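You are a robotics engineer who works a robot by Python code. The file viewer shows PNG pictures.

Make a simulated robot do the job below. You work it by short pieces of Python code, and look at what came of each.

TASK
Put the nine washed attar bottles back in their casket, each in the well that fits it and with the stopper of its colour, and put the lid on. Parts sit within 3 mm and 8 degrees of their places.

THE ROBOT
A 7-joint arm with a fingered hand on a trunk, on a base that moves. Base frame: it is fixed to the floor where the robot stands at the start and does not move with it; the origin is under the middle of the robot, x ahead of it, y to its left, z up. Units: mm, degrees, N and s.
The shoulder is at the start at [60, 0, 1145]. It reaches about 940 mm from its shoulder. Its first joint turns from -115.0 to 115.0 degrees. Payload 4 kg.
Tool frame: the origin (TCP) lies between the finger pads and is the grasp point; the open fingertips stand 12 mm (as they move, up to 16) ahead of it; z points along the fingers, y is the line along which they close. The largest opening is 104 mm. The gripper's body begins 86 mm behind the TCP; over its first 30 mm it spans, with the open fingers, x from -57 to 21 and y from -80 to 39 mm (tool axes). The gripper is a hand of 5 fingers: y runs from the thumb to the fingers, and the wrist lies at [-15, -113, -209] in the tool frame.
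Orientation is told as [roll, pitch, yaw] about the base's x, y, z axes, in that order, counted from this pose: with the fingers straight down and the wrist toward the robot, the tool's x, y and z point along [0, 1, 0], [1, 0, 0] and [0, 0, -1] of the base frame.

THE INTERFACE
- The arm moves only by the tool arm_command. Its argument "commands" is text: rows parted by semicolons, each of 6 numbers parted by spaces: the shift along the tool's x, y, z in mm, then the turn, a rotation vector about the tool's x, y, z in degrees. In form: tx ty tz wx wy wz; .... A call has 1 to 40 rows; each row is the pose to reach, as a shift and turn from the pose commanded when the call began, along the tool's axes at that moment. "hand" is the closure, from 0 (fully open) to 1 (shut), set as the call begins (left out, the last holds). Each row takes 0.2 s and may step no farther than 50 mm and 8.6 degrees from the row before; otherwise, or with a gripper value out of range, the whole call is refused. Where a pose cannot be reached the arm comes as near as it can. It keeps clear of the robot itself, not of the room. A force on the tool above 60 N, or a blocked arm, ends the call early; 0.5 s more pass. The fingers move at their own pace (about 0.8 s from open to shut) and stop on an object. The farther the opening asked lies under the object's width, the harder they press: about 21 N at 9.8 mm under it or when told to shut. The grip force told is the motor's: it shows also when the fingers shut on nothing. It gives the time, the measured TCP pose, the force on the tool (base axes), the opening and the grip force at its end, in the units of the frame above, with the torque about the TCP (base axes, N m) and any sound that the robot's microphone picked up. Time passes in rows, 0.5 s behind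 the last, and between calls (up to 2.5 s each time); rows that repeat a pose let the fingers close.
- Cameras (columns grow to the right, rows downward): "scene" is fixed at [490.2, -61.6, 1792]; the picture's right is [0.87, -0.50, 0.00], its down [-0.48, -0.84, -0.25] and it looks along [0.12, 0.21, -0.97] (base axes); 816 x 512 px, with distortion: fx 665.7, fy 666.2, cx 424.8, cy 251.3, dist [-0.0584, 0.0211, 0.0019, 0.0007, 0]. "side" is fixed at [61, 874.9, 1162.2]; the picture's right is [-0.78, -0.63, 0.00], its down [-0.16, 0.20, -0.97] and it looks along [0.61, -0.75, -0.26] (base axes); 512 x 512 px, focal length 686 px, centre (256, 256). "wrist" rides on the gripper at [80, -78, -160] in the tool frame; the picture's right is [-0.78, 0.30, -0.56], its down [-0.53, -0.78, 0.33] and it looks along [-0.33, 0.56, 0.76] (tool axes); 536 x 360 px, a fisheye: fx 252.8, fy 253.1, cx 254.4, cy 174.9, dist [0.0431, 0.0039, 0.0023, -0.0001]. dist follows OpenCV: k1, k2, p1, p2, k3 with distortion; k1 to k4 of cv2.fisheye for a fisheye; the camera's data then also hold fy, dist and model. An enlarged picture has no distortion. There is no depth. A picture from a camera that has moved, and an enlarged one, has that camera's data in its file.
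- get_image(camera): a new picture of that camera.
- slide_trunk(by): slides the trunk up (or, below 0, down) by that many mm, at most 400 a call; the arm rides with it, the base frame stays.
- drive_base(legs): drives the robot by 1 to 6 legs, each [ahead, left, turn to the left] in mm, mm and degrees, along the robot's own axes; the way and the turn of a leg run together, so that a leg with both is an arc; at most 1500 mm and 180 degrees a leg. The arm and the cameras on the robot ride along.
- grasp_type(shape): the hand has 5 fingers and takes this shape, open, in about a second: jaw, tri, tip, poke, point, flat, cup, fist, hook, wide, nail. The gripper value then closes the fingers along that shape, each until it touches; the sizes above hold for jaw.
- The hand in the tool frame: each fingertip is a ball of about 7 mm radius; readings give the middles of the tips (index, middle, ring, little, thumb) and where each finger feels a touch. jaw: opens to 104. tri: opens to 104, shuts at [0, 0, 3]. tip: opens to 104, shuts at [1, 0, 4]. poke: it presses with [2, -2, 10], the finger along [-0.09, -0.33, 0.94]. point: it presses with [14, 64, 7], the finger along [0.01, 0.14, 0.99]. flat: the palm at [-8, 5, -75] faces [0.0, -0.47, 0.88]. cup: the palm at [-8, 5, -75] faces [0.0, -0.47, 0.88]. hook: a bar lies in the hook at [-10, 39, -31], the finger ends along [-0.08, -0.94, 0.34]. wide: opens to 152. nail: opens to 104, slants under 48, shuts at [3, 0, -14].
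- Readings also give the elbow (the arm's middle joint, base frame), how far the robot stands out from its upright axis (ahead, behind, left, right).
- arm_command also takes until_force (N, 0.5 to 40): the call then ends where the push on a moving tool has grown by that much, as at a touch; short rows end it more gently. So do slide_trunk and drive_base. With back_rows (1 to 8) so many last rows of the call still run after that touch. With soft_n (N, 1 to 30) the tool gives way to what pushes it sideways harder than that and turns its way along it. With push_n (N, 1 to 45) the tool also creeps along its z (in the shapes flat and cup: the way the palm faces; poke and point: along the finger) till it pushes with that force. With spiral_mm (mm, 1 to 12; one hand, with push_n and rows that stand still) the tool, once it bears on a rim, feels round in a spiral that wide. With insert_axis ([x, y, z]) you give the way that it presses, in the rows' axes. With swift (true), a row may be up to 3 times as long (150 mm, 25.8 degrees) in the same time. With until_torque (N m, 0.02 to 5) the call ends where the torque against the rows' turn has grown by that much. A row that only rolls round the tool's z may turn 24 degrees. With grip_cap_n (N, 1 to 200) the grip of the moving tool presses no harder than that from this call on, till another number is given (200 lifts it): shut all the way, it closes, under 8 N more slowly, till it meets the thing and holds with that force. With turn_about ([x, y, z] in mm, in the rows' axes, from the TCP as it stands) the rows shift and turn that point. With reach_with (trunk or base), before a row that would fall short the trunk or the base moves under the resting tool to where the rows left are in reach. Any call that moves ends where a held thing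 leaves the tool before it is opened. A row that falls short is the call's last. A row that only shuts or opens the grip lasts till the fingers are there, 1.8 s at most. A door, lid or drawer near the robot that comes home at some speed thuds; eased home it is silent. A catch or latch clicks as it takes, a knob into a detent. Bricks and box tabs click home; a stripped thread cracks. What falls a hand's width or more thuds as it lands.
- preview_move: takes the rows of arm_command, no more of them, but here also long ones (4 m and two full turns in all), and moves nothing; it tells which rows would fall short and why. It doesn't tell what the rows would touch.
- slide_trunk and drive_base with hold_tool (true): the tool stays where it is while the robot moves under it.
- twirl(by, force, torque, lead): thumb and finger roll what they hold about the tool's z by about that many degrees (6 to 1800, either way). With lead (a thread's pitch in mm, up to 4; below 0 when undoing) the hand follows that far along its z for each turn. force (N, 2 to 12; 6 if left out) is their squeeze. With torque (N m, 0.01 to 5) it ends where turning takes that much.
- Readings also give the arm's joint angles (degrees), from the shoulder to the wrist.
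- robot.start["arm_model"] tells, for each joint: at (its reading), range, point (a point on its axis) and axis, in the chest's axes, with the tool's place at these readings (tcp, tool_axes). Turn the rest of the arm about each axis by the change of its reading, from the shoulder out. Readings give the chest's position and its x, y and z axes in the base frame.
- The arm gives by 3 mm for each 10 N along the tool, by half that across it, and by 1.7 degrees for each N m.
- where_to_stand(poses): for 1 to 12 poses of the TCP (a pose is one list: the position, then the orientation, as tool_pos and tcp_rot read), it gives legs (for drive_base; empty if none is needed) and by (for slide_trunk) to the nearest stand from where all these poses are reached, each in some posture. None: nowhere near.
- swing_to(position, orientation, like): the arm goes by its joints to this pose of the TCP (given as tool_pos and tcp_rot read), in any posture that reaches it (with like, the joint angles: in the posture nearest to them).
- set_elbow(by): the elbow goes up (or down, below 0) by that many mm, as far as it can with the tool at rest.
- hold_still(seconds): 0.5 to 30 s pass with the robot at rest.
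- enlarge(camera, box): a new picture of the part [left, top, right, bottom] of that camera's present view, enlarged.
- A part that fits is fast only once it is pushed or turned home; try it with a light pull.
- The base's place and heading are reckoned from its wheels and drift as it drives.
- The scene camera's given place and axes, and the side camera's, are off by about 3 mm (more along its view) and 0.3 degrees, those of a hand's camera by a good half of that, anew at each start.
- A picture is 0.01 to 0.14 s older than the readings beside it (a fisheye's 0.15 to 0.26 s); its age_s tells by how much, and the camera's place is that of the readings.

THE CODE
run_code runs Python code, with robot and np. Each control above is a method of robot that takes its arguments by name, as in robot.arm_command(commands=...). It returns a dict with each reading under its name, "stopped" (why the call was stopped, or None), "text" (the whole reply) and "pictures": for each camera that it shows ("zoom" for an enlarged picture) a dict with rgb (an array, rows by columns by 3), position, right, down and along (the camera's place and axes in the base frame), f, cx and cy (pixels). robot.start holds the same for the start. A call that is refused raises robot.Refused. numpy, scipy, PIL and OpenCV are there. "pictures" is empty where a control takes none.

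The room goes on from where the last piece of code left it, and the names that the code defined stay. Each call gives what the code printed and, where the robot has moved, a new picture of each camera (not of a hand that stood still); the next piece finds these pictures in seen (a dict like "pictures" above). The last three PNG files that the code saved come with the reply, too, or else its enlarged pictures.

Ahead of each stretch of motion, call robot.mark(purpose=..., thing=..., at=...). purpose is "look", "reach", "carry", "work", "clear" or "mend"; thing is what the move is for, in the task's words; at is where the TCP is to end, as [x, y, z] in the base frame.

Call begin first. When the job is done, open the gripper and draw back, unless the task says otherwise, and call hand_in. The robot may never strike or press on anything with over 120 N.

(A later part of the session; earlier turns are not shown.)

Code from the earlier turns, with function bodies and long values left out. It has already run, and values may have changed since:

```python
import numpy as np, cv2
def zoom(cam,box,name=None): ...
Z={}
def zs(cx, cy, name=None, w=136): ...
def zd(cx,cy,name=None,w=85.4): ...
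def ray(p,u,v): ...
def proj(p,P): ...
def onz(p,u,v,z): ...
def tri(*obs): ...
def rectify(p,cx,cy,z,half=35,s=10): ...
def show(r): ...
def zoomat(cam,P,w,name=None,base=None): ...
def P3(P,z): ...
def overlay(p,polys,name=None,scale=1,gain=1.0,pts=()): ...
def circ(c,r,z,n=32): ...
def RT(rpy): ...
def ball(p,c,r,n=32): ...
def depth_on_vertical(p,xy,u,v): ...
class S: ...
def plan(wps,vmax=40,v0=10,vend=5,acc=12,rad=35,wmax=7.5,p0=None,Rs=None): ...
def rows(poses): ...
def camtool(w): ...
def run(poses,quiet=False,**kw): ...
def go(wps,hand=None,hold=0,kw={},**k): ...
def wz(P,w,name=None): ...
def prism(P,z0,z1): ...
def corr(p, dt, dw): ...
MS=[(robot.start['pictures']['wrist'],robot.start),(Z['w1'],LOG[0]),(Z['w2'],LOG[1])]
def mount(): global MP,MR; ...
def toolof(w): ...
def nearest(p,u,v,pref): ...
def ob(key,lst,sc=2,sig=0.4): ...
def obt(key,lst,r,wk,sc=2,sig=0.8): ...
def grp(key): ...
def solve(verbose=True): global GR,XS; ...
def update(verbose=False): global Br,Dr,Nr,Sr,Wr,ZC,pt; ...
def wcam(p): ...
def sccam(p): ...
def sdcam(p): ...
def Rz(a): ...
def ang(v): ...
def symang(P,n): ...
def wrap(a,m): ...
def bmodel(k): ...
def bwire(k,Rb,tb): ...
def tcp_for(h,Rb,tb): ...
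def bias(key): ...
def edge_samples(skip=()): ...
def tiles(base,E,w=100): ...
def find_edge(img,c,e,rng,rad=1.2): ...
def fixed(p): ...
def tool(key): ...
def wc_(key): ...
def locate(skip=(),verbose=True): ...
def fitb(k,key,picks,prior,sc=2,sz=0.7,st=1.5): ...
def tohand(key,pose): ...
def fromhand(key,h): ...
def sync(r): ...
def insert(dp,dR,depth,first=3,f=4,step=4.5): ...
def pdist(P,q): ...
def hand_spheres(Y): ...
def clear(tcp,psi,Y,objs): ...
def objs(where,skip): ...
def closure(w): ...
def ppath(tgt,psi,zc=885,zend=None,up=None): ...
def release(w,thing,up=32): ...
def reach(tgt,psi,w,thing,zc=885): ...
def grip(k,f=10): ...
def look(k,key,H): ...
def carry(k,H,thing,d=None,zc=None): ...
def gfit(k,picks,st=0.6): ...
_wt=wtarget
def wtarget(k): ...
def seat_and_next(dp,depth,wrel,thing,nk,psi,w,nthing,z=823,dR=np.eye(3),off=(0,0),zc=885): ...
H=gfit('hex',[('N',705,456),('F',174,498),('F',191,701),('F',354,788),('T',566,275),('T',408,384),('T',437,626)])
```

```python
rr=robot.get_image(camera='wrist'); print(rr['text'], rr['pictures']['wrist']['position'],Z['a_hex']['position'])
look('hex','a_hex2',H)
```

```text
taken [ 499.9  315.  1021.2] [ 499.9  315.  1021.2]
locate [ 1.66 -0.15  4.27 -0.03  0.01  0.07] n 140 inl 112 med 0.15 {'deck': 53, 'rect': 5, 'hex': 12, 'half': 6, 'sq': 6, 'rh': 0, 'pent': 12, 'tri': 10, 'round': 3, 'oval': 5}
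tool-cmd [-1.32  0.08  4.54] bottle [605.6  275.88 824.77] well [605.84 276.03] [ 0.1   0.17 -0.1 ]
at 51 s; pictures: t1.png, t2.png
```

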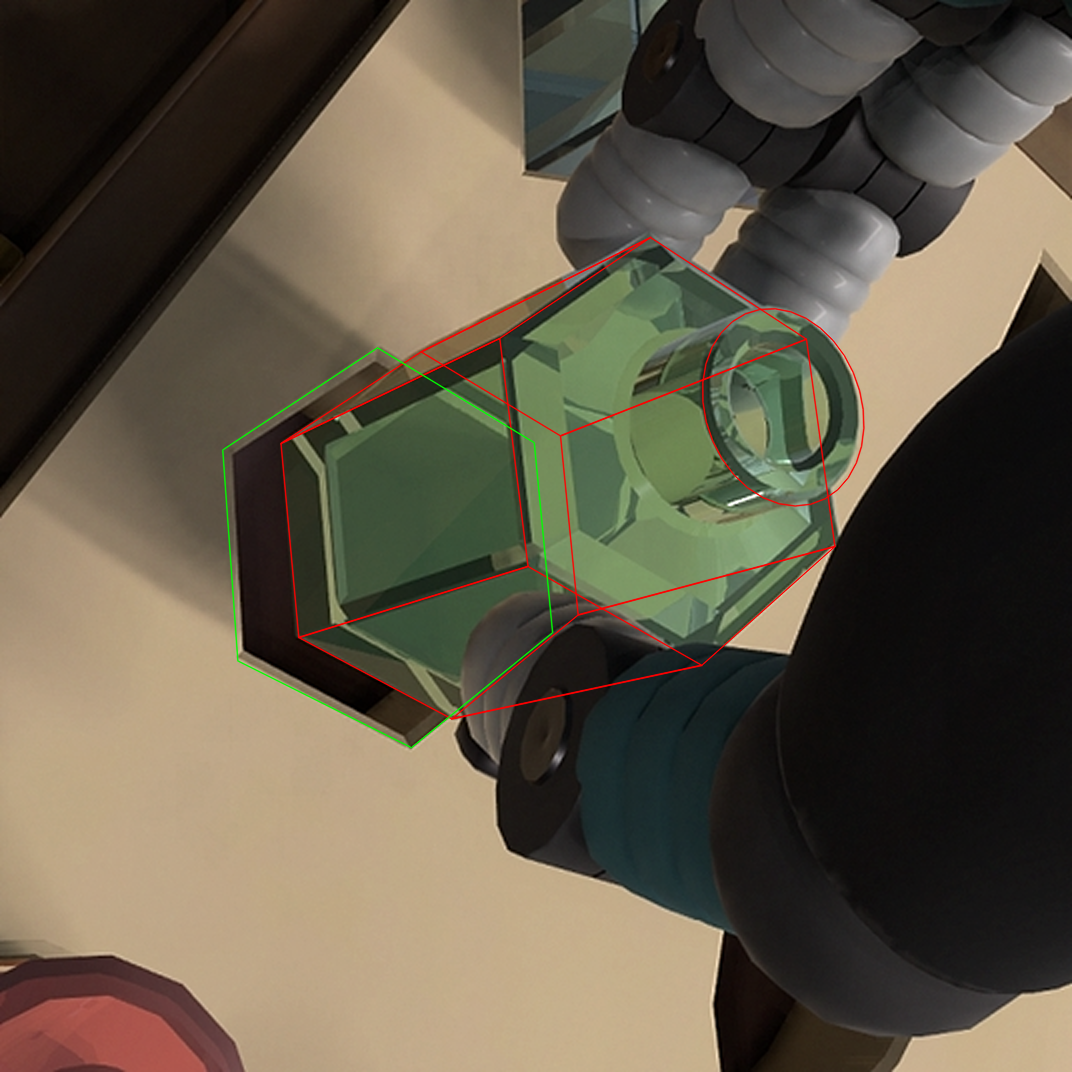

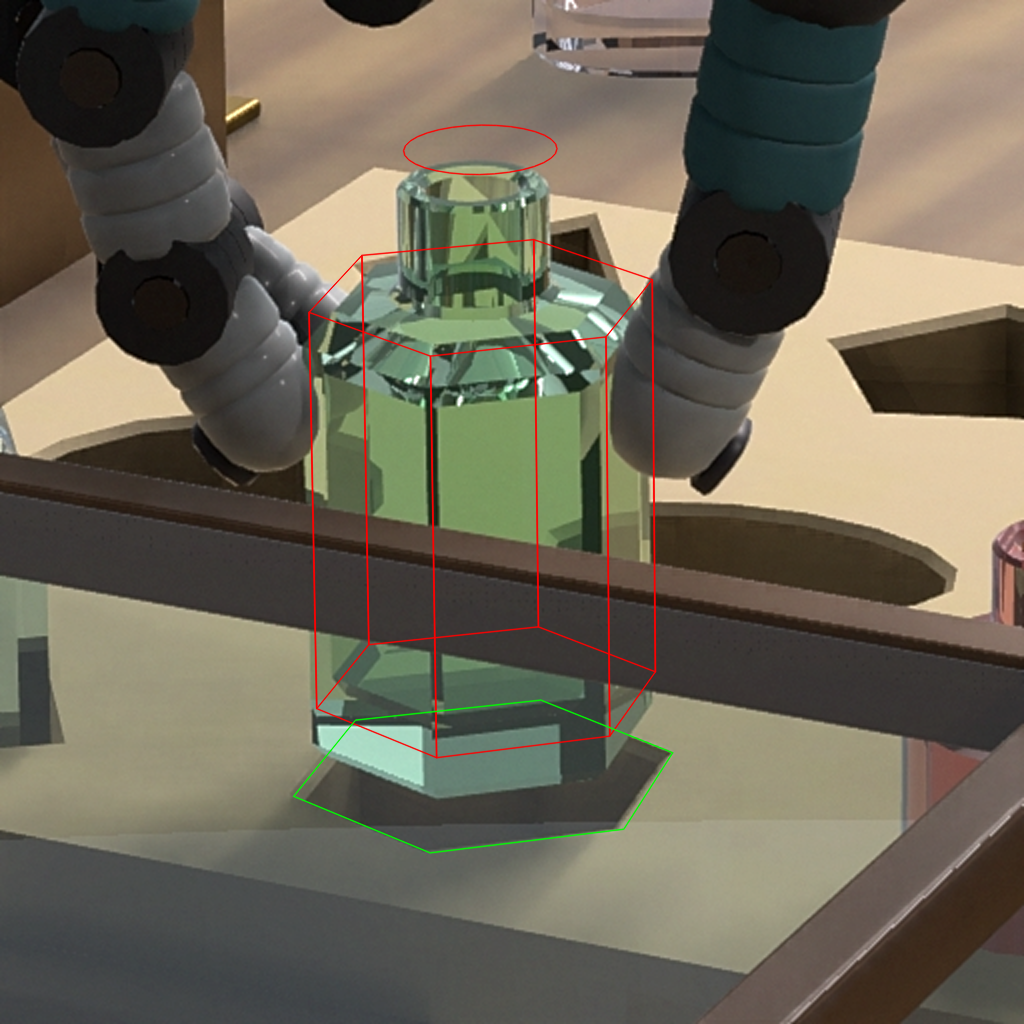

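```python
r=robot.hold_still(seconds=0.5); print(r['tool_pos'],r['mean force'] if 'mean force' in r else r['force'])
look('hex','a_hex2',H)
```

```text
[605.3, 276.1, 860.3] [0.19, 0.04, -0.21]
locate [ 1.72 -0.12  0.52 -0.    0.    0.13] n 125 inl 100 med 0.16 {'deck': 48, 'rect': 2, 'hex': 8, 'half': 5, 'sq': 5, 'rh': 0, 'pent': 12, 'tri': 10, 'round': 5, 'oval': 5}
tool-cmd [-1.14  0.3   0.74] bottle [605.8  276.12 820.97] well [605.84 276.03] [ 0.13  0.13 -0.04]
at 51 s; pictures: scene, wrist, side, t1.png, t2.png
```

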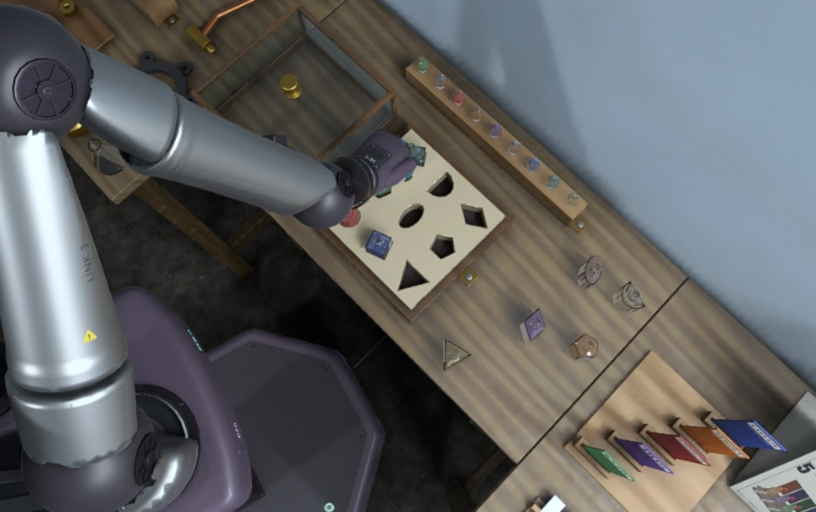

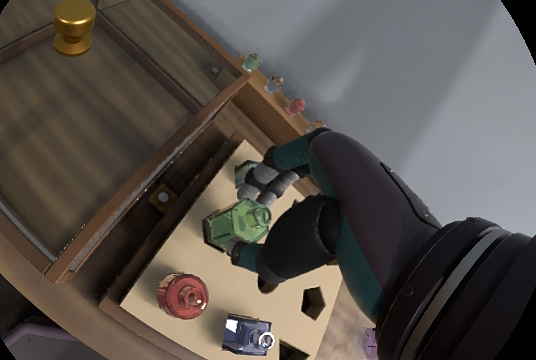

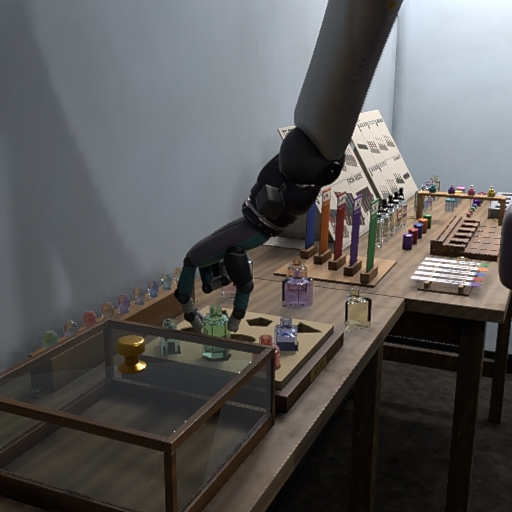

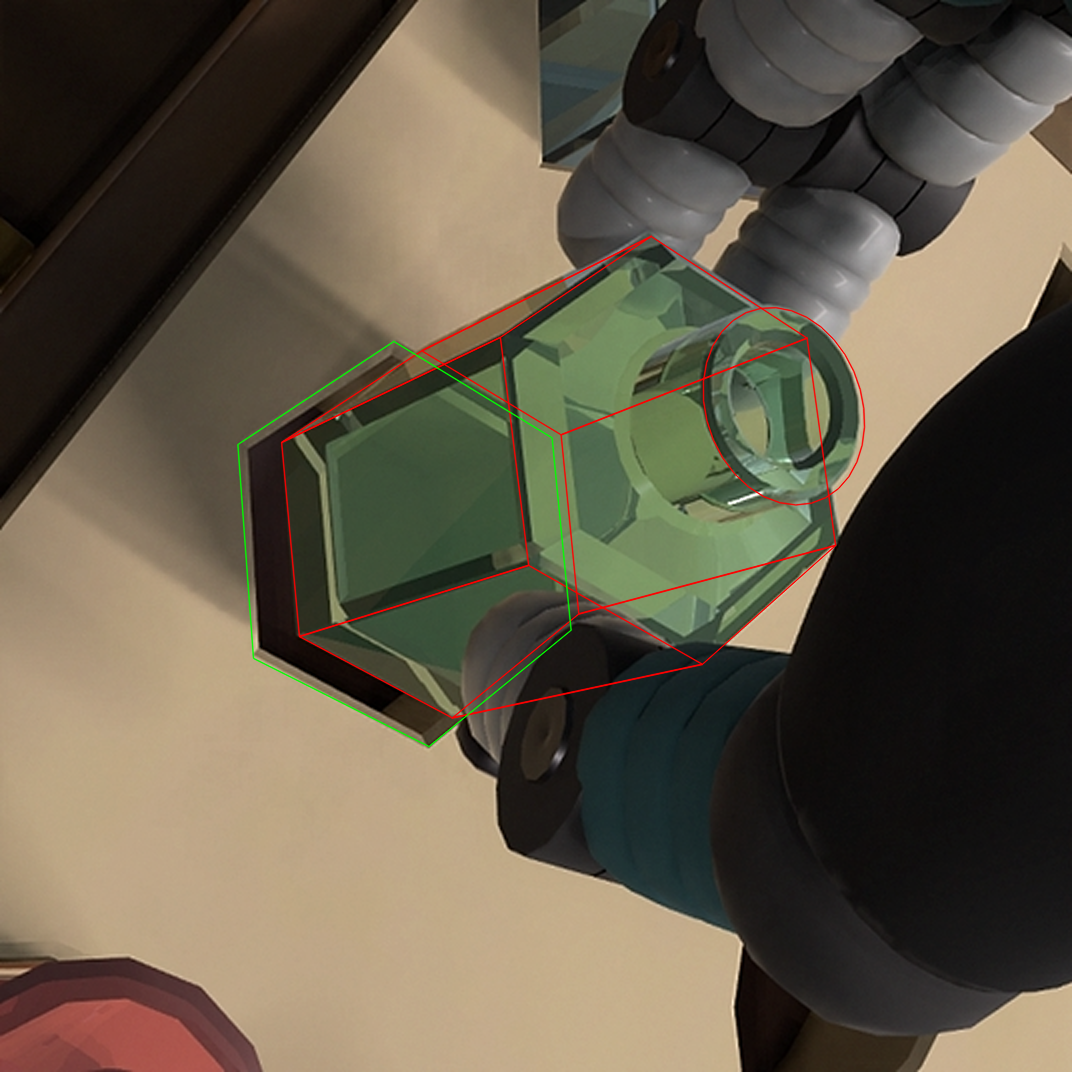

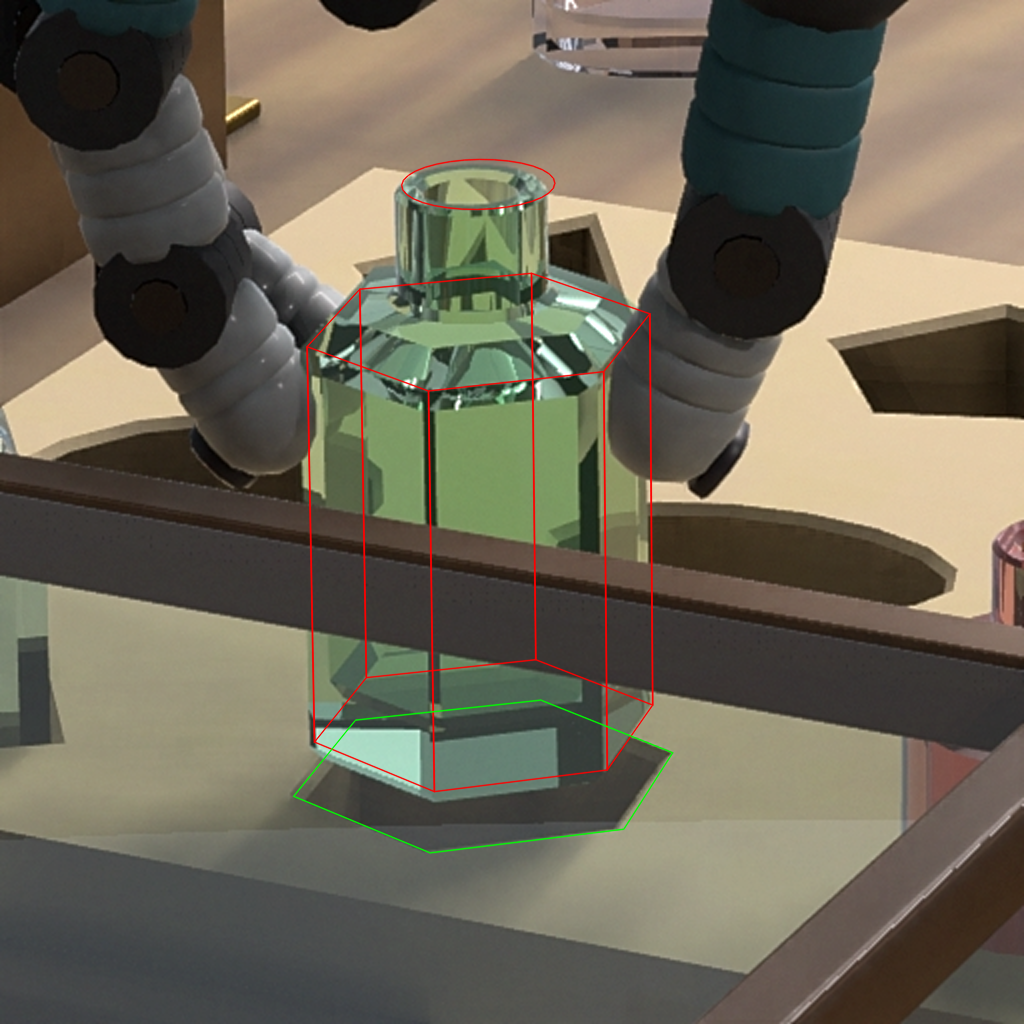

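```python
BIAS=np.array([-1.15,0.2,0.7])
def carry(k,H,thing,d=None,zc=None,mid=None):
    wc,d0=wtarget(k); d=d0 if d is None else d
    p,R=tcp_for(H,Rz(d),np.r_[wc,ZC['deck']+6]); p=p-BIAS; R=Rz(-0.2)@R
    zc=zc or p[2]+50
    robot.mark(purpose='carry',thing=thing,at=(p-[0,0,29]).round().tolist())
    ps=plan([(np.r_[S.p[:2],zc],S.R),(np.r_[p[:2],zc],R),(p+[0,0,0.6],R)],rad=22,acc=10,vend=3)+[(p,R)]
    t=robot.preview_move(commands=rows(ps))['text']
    assert 'every row is in reach' in t,t
    r=run(ps); print(r['joint angles'])
    look(k,'a_'+k,H); MS.append((Z['a_'+k],r))
print(bmodel('half'))
r=seat_and_next([0,-0.1],28.8,41,'green hexagonal bottle','half',-2.6,42,'clear half-round bottle',off=(0,-1.8))
locate(skip=('sq','rect','round','hex'))
```

```text
(array([842.92, -63.42]), array([[ 11.2 ,  21.13],
       [  0.86,  19.97],
       [ -8.06,  15.7 ],
       [-14.21,   8.96],
       [-16.64,   0.79],
       [-14.99,  -7.58],
       [ -9.51, -14.87],
       [ -1.03, -19.96],
       [  9.15, -22.09]]))
cmd [607.97 275.62 830.85] [ 0.17 -0.19 25.6 ] n 9
   {'stopped': None, 'time_s': 53.3, 'tool_pos': [605.6, 275.7, 832.7], 'tcp_rot': [0.3, -0.1, 25.7], 'force': [-0.7, 0.7, 1.5], 'moment': [-0.01, 0.02, 0.02], 'gripper_width': 27.0, 'gripper_force': 10.1, 'fingertips': [[9.3, 20.0, 2.8], [-8.5, 21.4, 3.9], [-25.3, -4.4, -65.6], [-36.2, -5.4, -71.2], [-1.5, -22.1, 2.8]], 'touch': [[8.0, 16.0, 4.3], [-9.4, 16.2, 4.4], None, None, [0.1, -17.3, 2.4]], "joints allow a turn about the tool's z of": [340.0, -220.0]}
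cmd [842.27 -63.54 822.3 ] [ 0.   0.  -2.6] n 16
   {'stopped': None, 'time_s': 59.4, 'tool_pos': [841.5, -63.5, 821.7], 'tcp_rot': [-0.3, 0.1, -2.4], 'force': [-0.5, -0.9, -0.1], 'moment': [0.02, -0.01, 0.0], 'gripper_width': 40.0, 'gripper_force': 0.0, 'fingertips': [[8.6, 26.7, 4.0], [-7.6, 27.7, 3.8], [-25.5, -6.4, -55.6], [-36.3, -8.2, -61.8], [0.0, -27.9, 2.9]], "joints allow a turn about the tool's z of": [20.0, -80.0]}
[-4.0, 68.8, -31.3, 75.1, 95.1, 26.2, -81.6]
cmd [842.27 -63.54 822.3 ] [ 0.   0.  -2.6] n 2
   {'stopped': None, 'time_s': 61.2, 'tool_pos': [841.8, -63.3, 821.5], 'tcp_rot': [-0.3, 0.1, -2.4], 'force': [-0.1, 0.4, -0.3], 'mean force': [-0.21, 0.01, -0.04], 'moment': [-0.05, -0.01, -0.01], 'gripper_width': 23.5, 'gripper_force': 7.2, 'fingertips': [[9.5, 18.0, 3.7], [-7.7, 18.7, 3.9], [-24.4, -6.7, -63.7], [-35.1, -8.3, -68.0], [-1.5, -19.6, 3.2]], 'touch': [[9.0, 13.7, 3.6], [-10.4, 14.4, 3.9], None, None, [-1.4, -14.0, 3.0]], "joints allow a turn about the tool's z of": [20.0, -80.0]}
tool-cmd [-2.32 -0.26 -0.98]
Traceback (most recent call last):
  File "code37", line 15, in <module>
    locate(skip=('sq','rect','round','hex'))
    ~~~~~~^^^^^^^^^^^^^^^^^^^^^^^^^^^^^^^^^^
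  File "code25", line 64, in locate
    x=least_squares(res,x,loss='cauchy',f_scale=1.5).x
      ~~~~~~~~~~~~~^^^^^^^^^^^^^^^^^^^^^^^^^^^^^^^^^
  File "code25", line 61, in res
    o=wcam(corr(base,y[:3],y[3:]))['position']; d=Rot.from_rotvec(y[3:],degrees=True).apply(D)
                                                  ~~~~~~~~~~~~~~~~~~~~~~~~~~~~~~~~~~~~~~~~~^^^
ValueError: Expected input of shape (3,) or (P, 3), got (0,).
at 61 s; pictures: scene, wrist, side, t1.png
```

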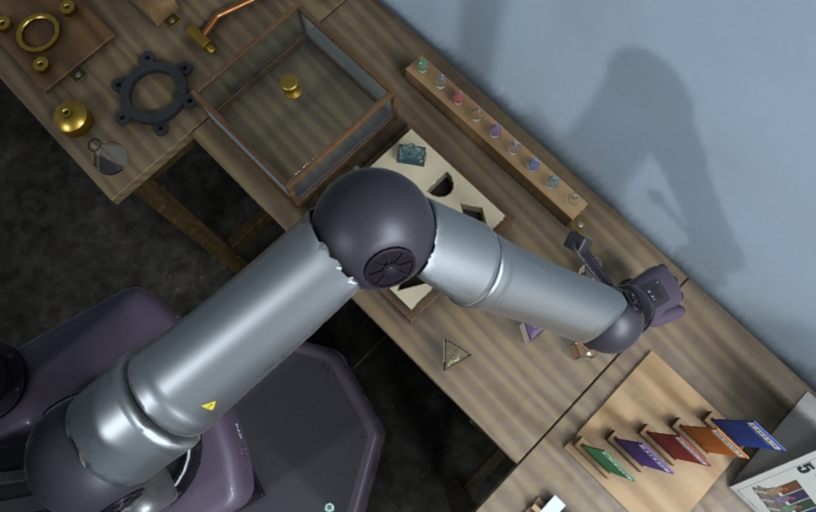

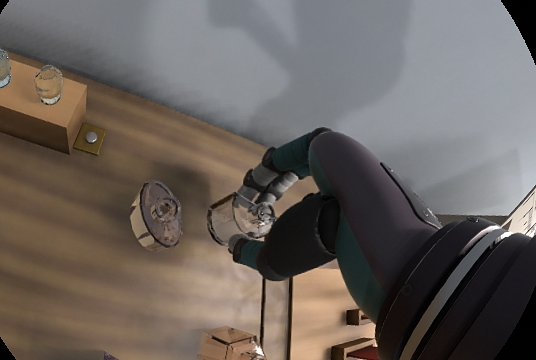

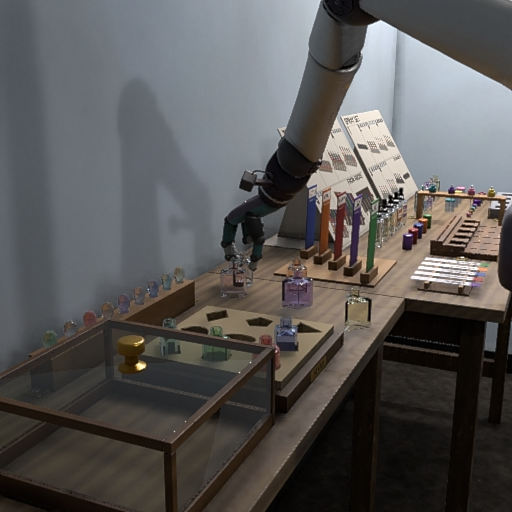

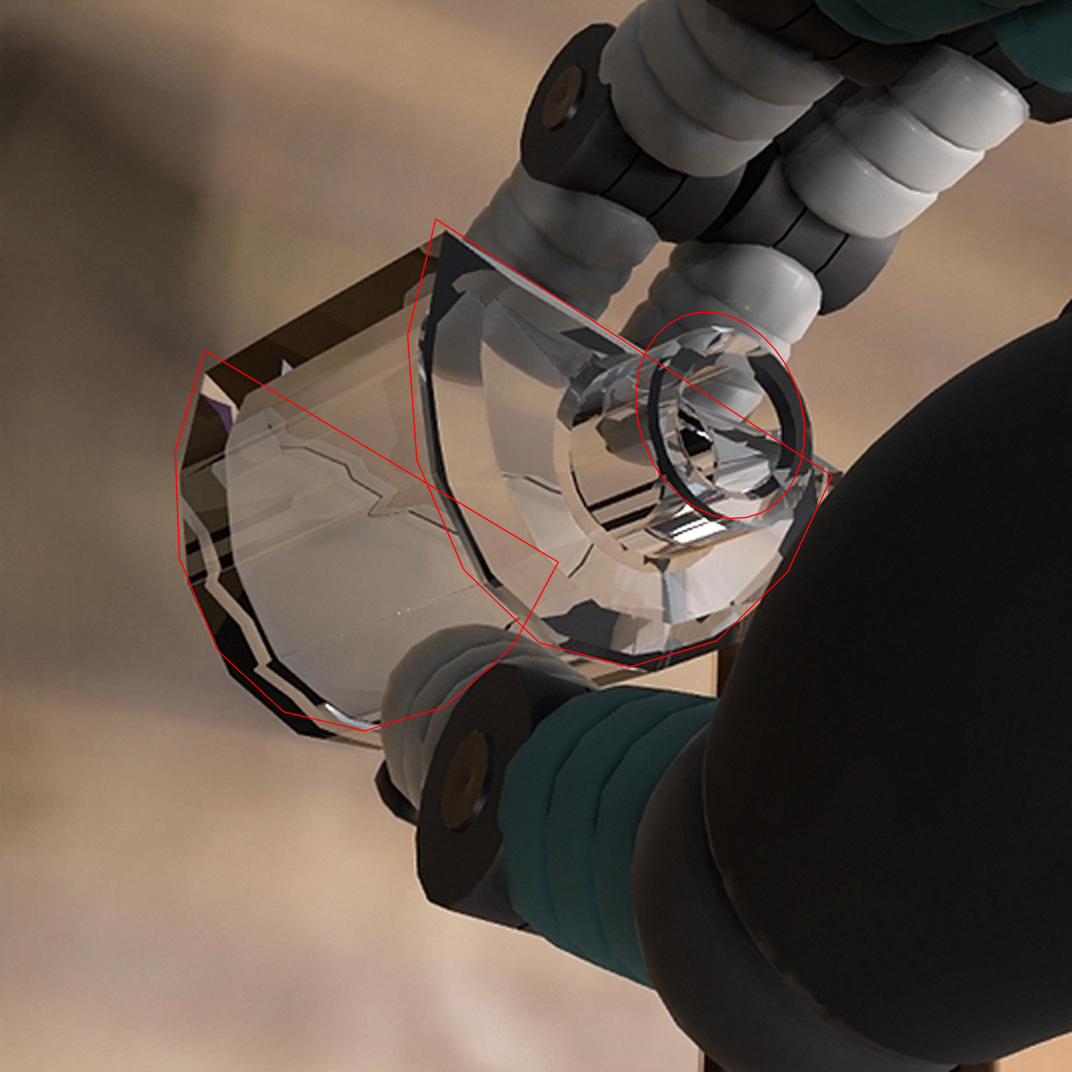

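```python
H=gfit('half',[('T',445,231),('T',842,474),('F',203,373),('F',178,474),('F',189,583),('F',229,673),('F',300,734),('N',730,430)])
carry('half',H,'clear half-round bottle')
```

```text
fit [-0.7  -1.27  0.2  -0.01  0.69  2.13] res [-0.58  0.69 -0.14  0.36  0.19 -0.16  0.18  0.06 -0.07 -0.14  0.12 -0.02 -0.2  -0.3   0.45 -0.5 ]
in hand [-0.8   1.91 38.87]
cmd [690.09 226.25 859.27] [  0.02  -0.61 103.49] n 22
   {'stopped': None, 'time_s': 65.9, 'tool_pos': [689.2, 226.4, 860.1], 'tcp_rot': [0.1, -0.6, 103.6], 'force': [0.4, -0.2, -1.4], 'moment': [0.01, 0.02, 0.0], 'gripper_width': 23.6, 'gripper_force': 6.9, 'fingertips': [[9.5, 18.0, 3.7], [-8.9, 19.5, 3.7], [-25.3, -4.0, -64.6], [-36.6, -4.6, -70.2], [-1.5, -19.6, 3.2]], 'touch': [[8.0, 12.9, 4.4], [-8.3, 14.0, 2.4], None, None, [-1.9, -13.8, 3.5]], "joints allow a turn about the tool's z of": [360.0, -110.0]}
[-17.4, 59.8, -18.6, 79.8, 61.1, 66.2, -135.4]
locate [ 0.62 -1.46  1.18 -0.07  0.12  0.13] n 244 inl 200 med 0.2 {'deck': 77, 'rect': 10, 'hex': 13, 'half': 8, 'sq': 3, 'rh': 25, 'pent': 19, 'tri': 23, 'round': 5, 'oval': 17}
tool-cmd [-1.26  0.87  2.27] bottle [688.81 229.53 822.7 ] well [689.16 228.9 ] [-0.05  0.33  0.13]
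at 66 s; pictures: scene, wrist, side, t1.png, t2.png
```

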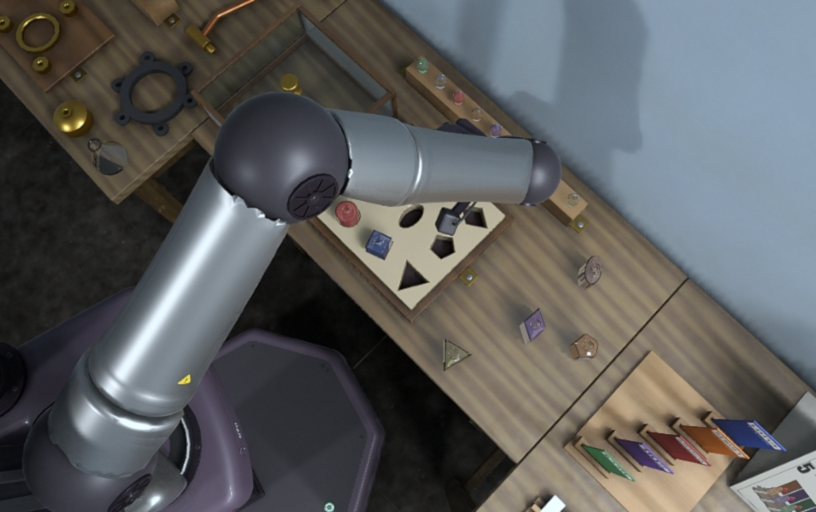

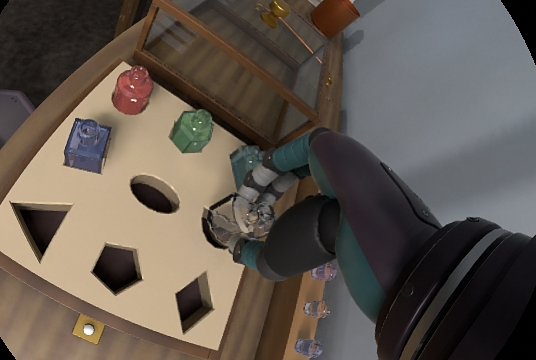

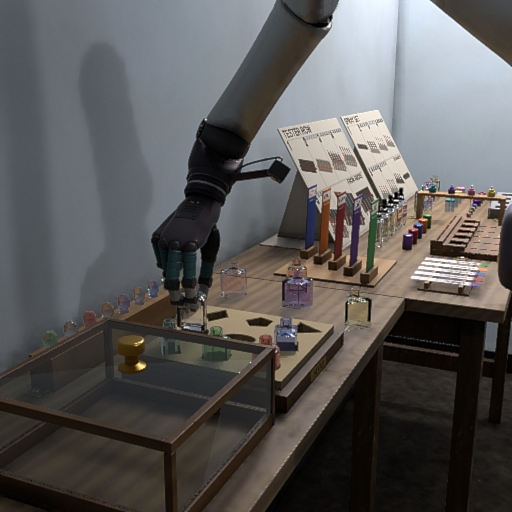

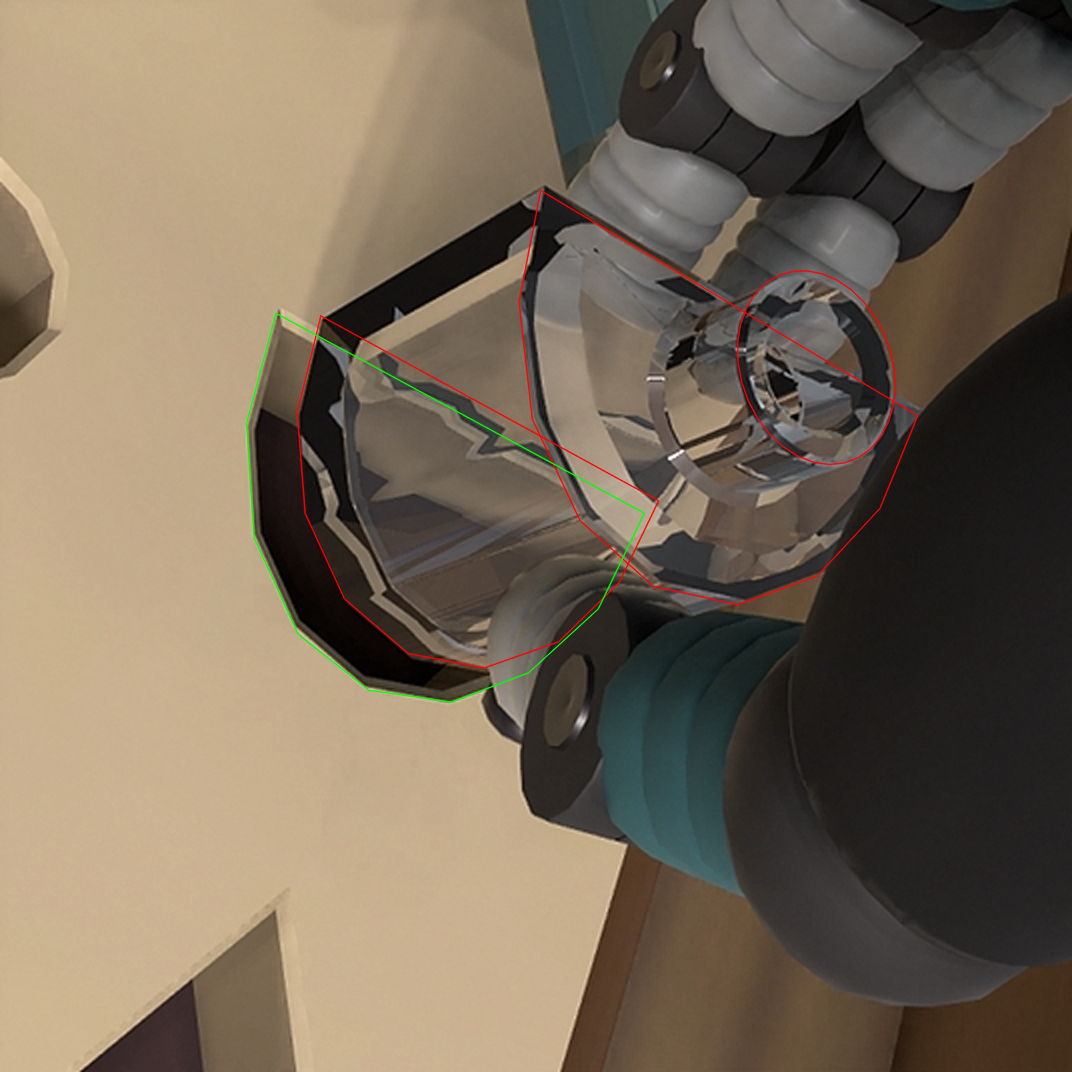

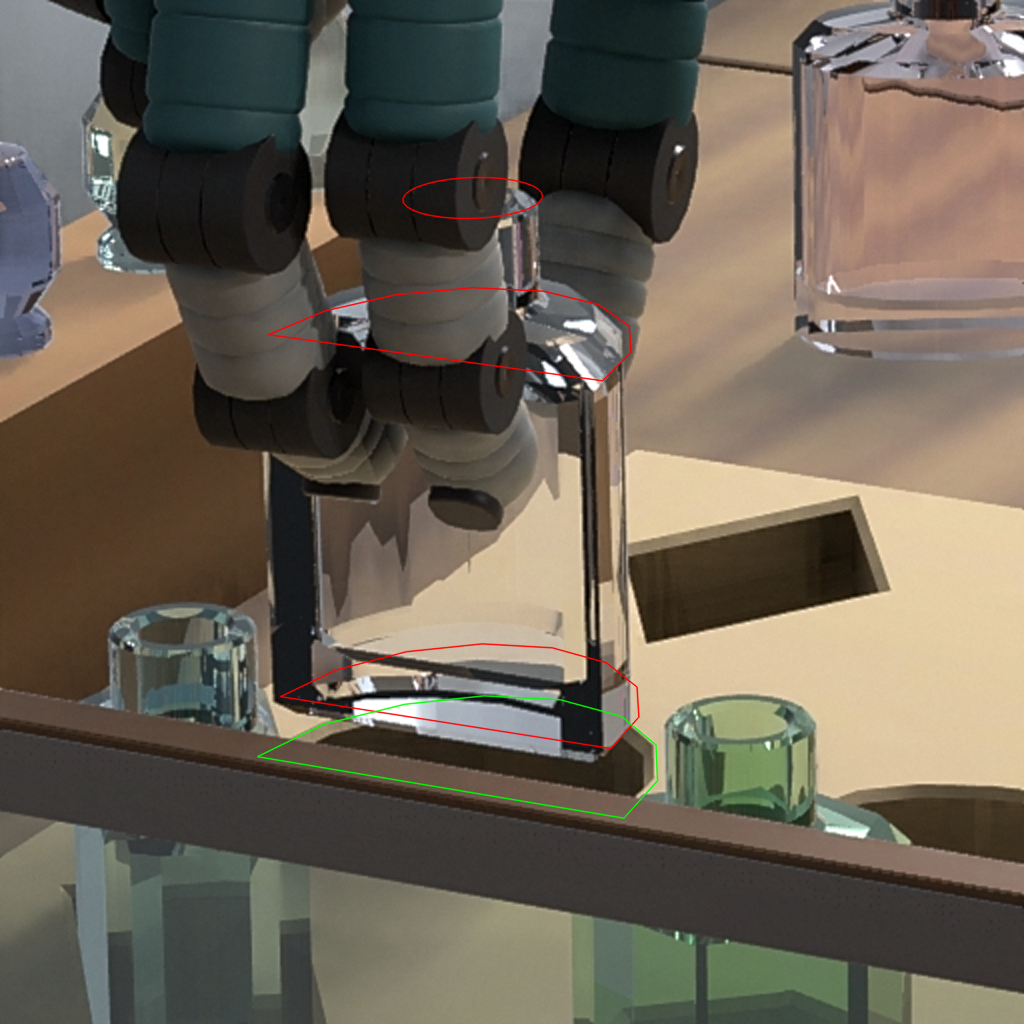

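```python
for psi in (-12.7,101.4):
    c,P=bmodel('rh'); print(psi,(P3(P,0)@RT([0,0,psi]))[:,:2].tolist(), clear(np.r_[c,823],psi,28,objs('table','rh')))
r=insert(np.array([0.1,-1.0]),np.eye(3),29.6)
```

```text
-12.7 [[22.054679735591563, 14.325587476499916], [-9.356127872906661, 14.2089492381382], [-21.925466430873424, -14.243354819781654], [9.226914568188512, -14.291181894856576]] {}
101.4 [[-22.08248338748888, 14.282691701063973], [-9.150022485410869, -14.342540072896586], [21.954656879748825, -14.198319478940181], [9.277848993151038, 14.258167850772832]] {'round': 10.1}
cmd [690.19 225.25 829.67] [  0.02  -0.61 103.49] n 9
   {'stopped': None, 'time_s': 67.9, 'tool_pos': [689.4, 225.6, 831.0], 'tcp_rot': [0.1, -0.6, 103.6], 'force': [-0.4, -0.5, 1.3], 'moment': [0.01, -0.02, -0.02], 'gripper_width': 24.0, 'gripper_force': 7.1, 'fingertips': [[9.5, 18.0, 3.7], [-8.9, 19.5, 3.7], [-25.3, -4.0, -64.6], [-36.6, -4.6, -70.2], [-1.5, -19.6, 3.2]], 'touch': [[7.7, 13.1, 3.7], [-8.8, 13.7, 3.7], None, None, [-1.7, -13.7, 3.7]], "joints allow a turn about the tool's z of": [360.0, -110.0]}
at 68 s; pictures: scene, wrist, side
```

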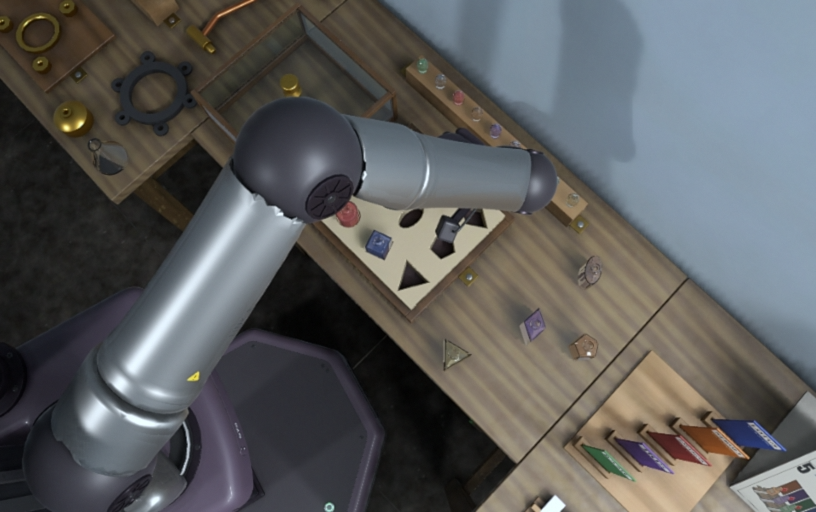

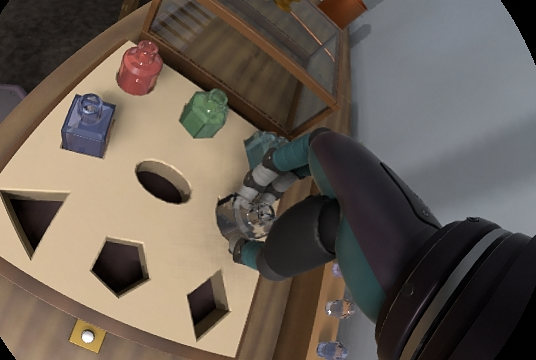

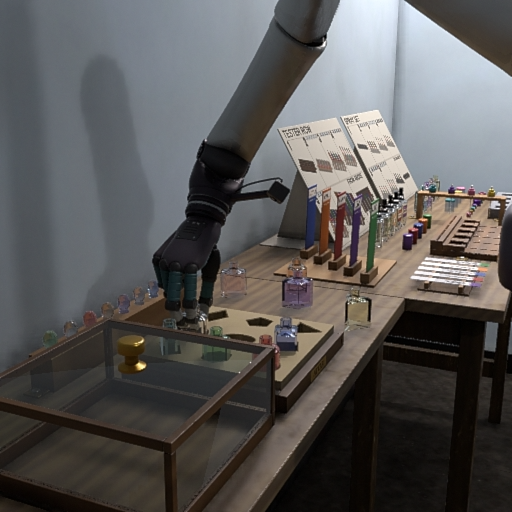

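```python
def next_b(wrel,thing,nk,psi,w,nthing,z=823,off=(0,0),zc=885):
    r=release(wrel,thing)
    c,P=bmodel(nk)
    r=reach(np.r_[c,z]+RT([0,0,psi])@np.r_[off,0],psi,w,nthing,zc=zc)
    if not r['stopped'] and np.linalg.norm(np.array(r['tool_pos'])-S.p)<4.5: r=grip(nk)
    return r
r=next_b(34,'clear half-round bottle','rh',-12.9,43,'purple rhombic bottle',off=(3.3,0),z=823.5)
try: locate(skip=('sq','rect','round','hex','half')); print(tool('g_rh')[0]-S.p)
except Exception as e: print('no deck')
```

```text
cmd [697.39 -23.16 822.8 ] [  0.    0.  -12.9] n 21
   {'stopped': None, 'time_s': 74.9, 'tool_pos': [696.1, -23.1, 823.1], 'tcp_rot': [-0.2, 0.2, -12.8], 'force': [0.6, 0.3, -0.3], 'moment': [0.02, 0.01, -0.01], 'gripper_width': 41.8, 'gripper_force': 0.1, 'fingertips': [[8.7, 28.6, 4.0], [-8.2, 28.1, 3.8], [-25.1, -6.9, -56.0], [-36.1, -8.1, -61.7], [-0.9, -28.7, 2.7]], "joints allow a turn about the tool's z of": [340.0, -200.0]}
[-16.2, 58.3, -33.5, 109.3, 140.3, 26.3, -118.6]
cmd [697.39 -23.16 822.8 ] [  0.    0.  -12.9] n 2
   {'stopped': None, 'time_s': 77.0, 'tool_pos': [696.2, -22.9, 822.9], 'tcp_rot': [-0.2, 0.1, -12.8], 'force': [-0.2, 0.6, 0.1], 'mean force': [-0.03, -0.2, 0.19], 'moment': [0.02, 0.0, -0.03], 'gripper_width': 25.1, 'gripper_force': 10.0, 'fingertips': [[8.6, 19.3, 3.7], [-8.8, 18.4, 3.9], [-25.1, -6.6, -64.7], [-35.9, -6.8, -68.5], [0.7, -20.1, 3.4]], 'touch': [[7.6, 14.3, 3.5], [-9.1, 14.1, 4.2], None, None, [-0.6, -14.3, 2.2]], "joints allow a turn about the tool's z of": [340.0, -200.0]}
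tool-cmd [-2.   -0.69  0.08]
locate [ 0.81  0.12  0.66  0.02 -0.04  0.16] n 38 inl 35 med 0.07 {'deck': 26, 'rect': 0, 'hex': 0, 'half': 0, 'sq': 0, 'rh': 9, 'pent': 0, 'tri': 0, 'round': 0, 'oval': 0}
[-0.82 -0.36  0.74]
at 77 s; pictures: scene, wrist, side, t1.png
```

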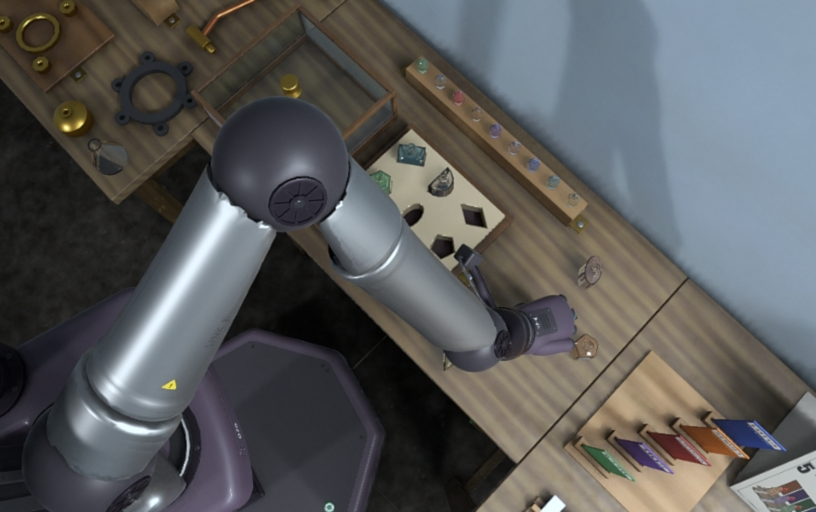

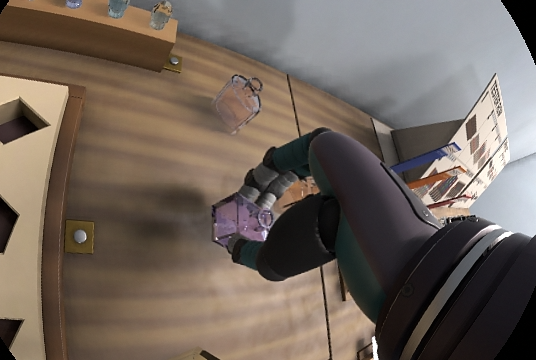

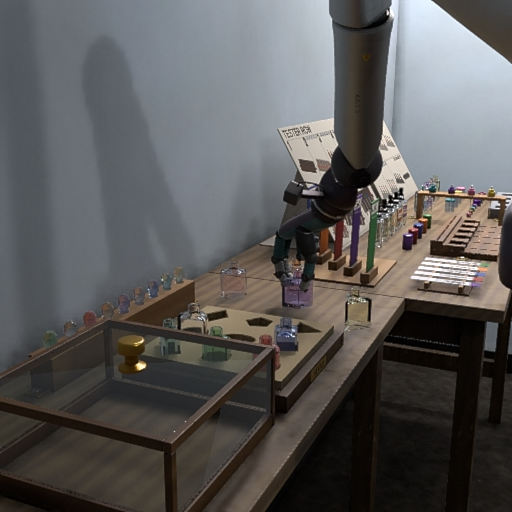

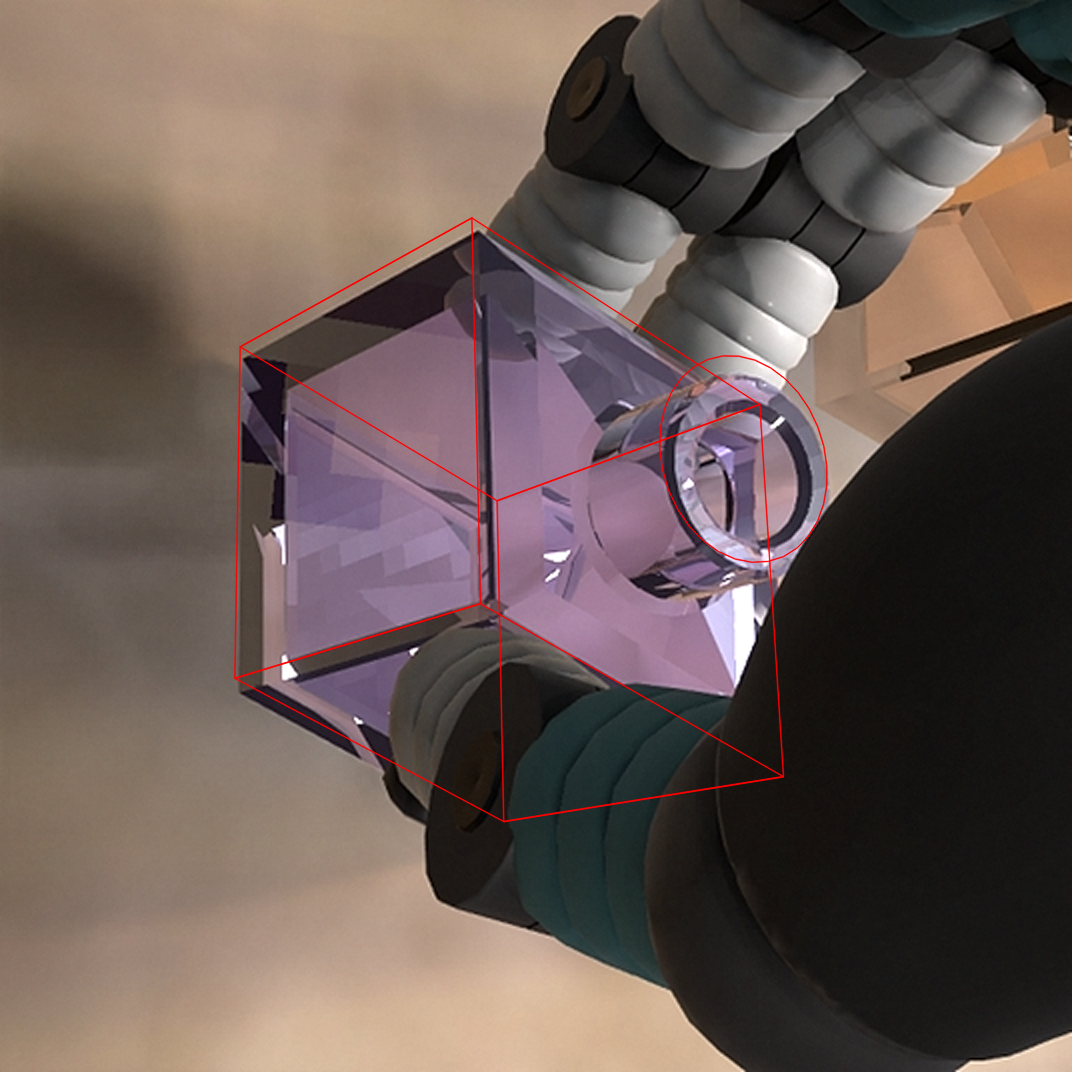

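```python
H=gfit('rh',[('T',477,231),('T',486,618),('F',245,357),('F',239,692),('N',745,478)])
carry('rh',H,'purple rhombic bottle')
```

```text
fit [ 0.21 -0.62  0.01 -0.03 -0.2  -0.16] res [-0.02  0.25 -0.27  0.12  0.04  0.16 -0.07 -0.22  0.31 -0.3 ]
in hand [-3.31  0.02 41.29]
cmd [705.44 164.63 861.71] [-0.1   0.21 48.53] n 16
   {'stopped': None, 'time_s': 80.6, 'tool_pos': [703.3, 165.9, 862.9], 'tcp_rot': [-0.1, 0.1, 48.9], 'force': [0.5, 0.4, 0.3], 'moment': [0.0, 0.02, -0.02], 'gripper_width': 25.0, 'gripper_force': 9.6, 'fingertips': [[8.6, 19.3, 3.7], [-8.8, 18.4, 3.9], [-25.3, -5.0, -65.2], [-37.2, -5.5, -71.1], [0.7, -20.1, 3.4]], 'touch': [[8.8, 13.8, 3.5], [-8.8, 13.9, 3.4], None, None, [-0.4, -14.0, 3.0]], "joints allow a turn about the tool's z of": [360.0, -160.0]}
[-9.9, 49.6, -12.1, 101.0, 90.0, 33.9, -125.3]
locate [0.27 0.03 1.63 0.05 0.06 0.25] n 195 inl 157 med 0.21 {'deck': 45, 'rect': 16, 'hex': 13, 'half': 8, 'sq': 6, 'rh': 8, 'pent': 22, 'tri': 18, 'round': 4, 'oval': 17}
tool-cmd [-0.32  0.23  0.81] bottle [707.49 162.62 821.22] well [706.75 162.5 ] [0.12 0.13 0.22]
at 81 s; pictures: scene, wrist, side, t1.png, t2.png
```

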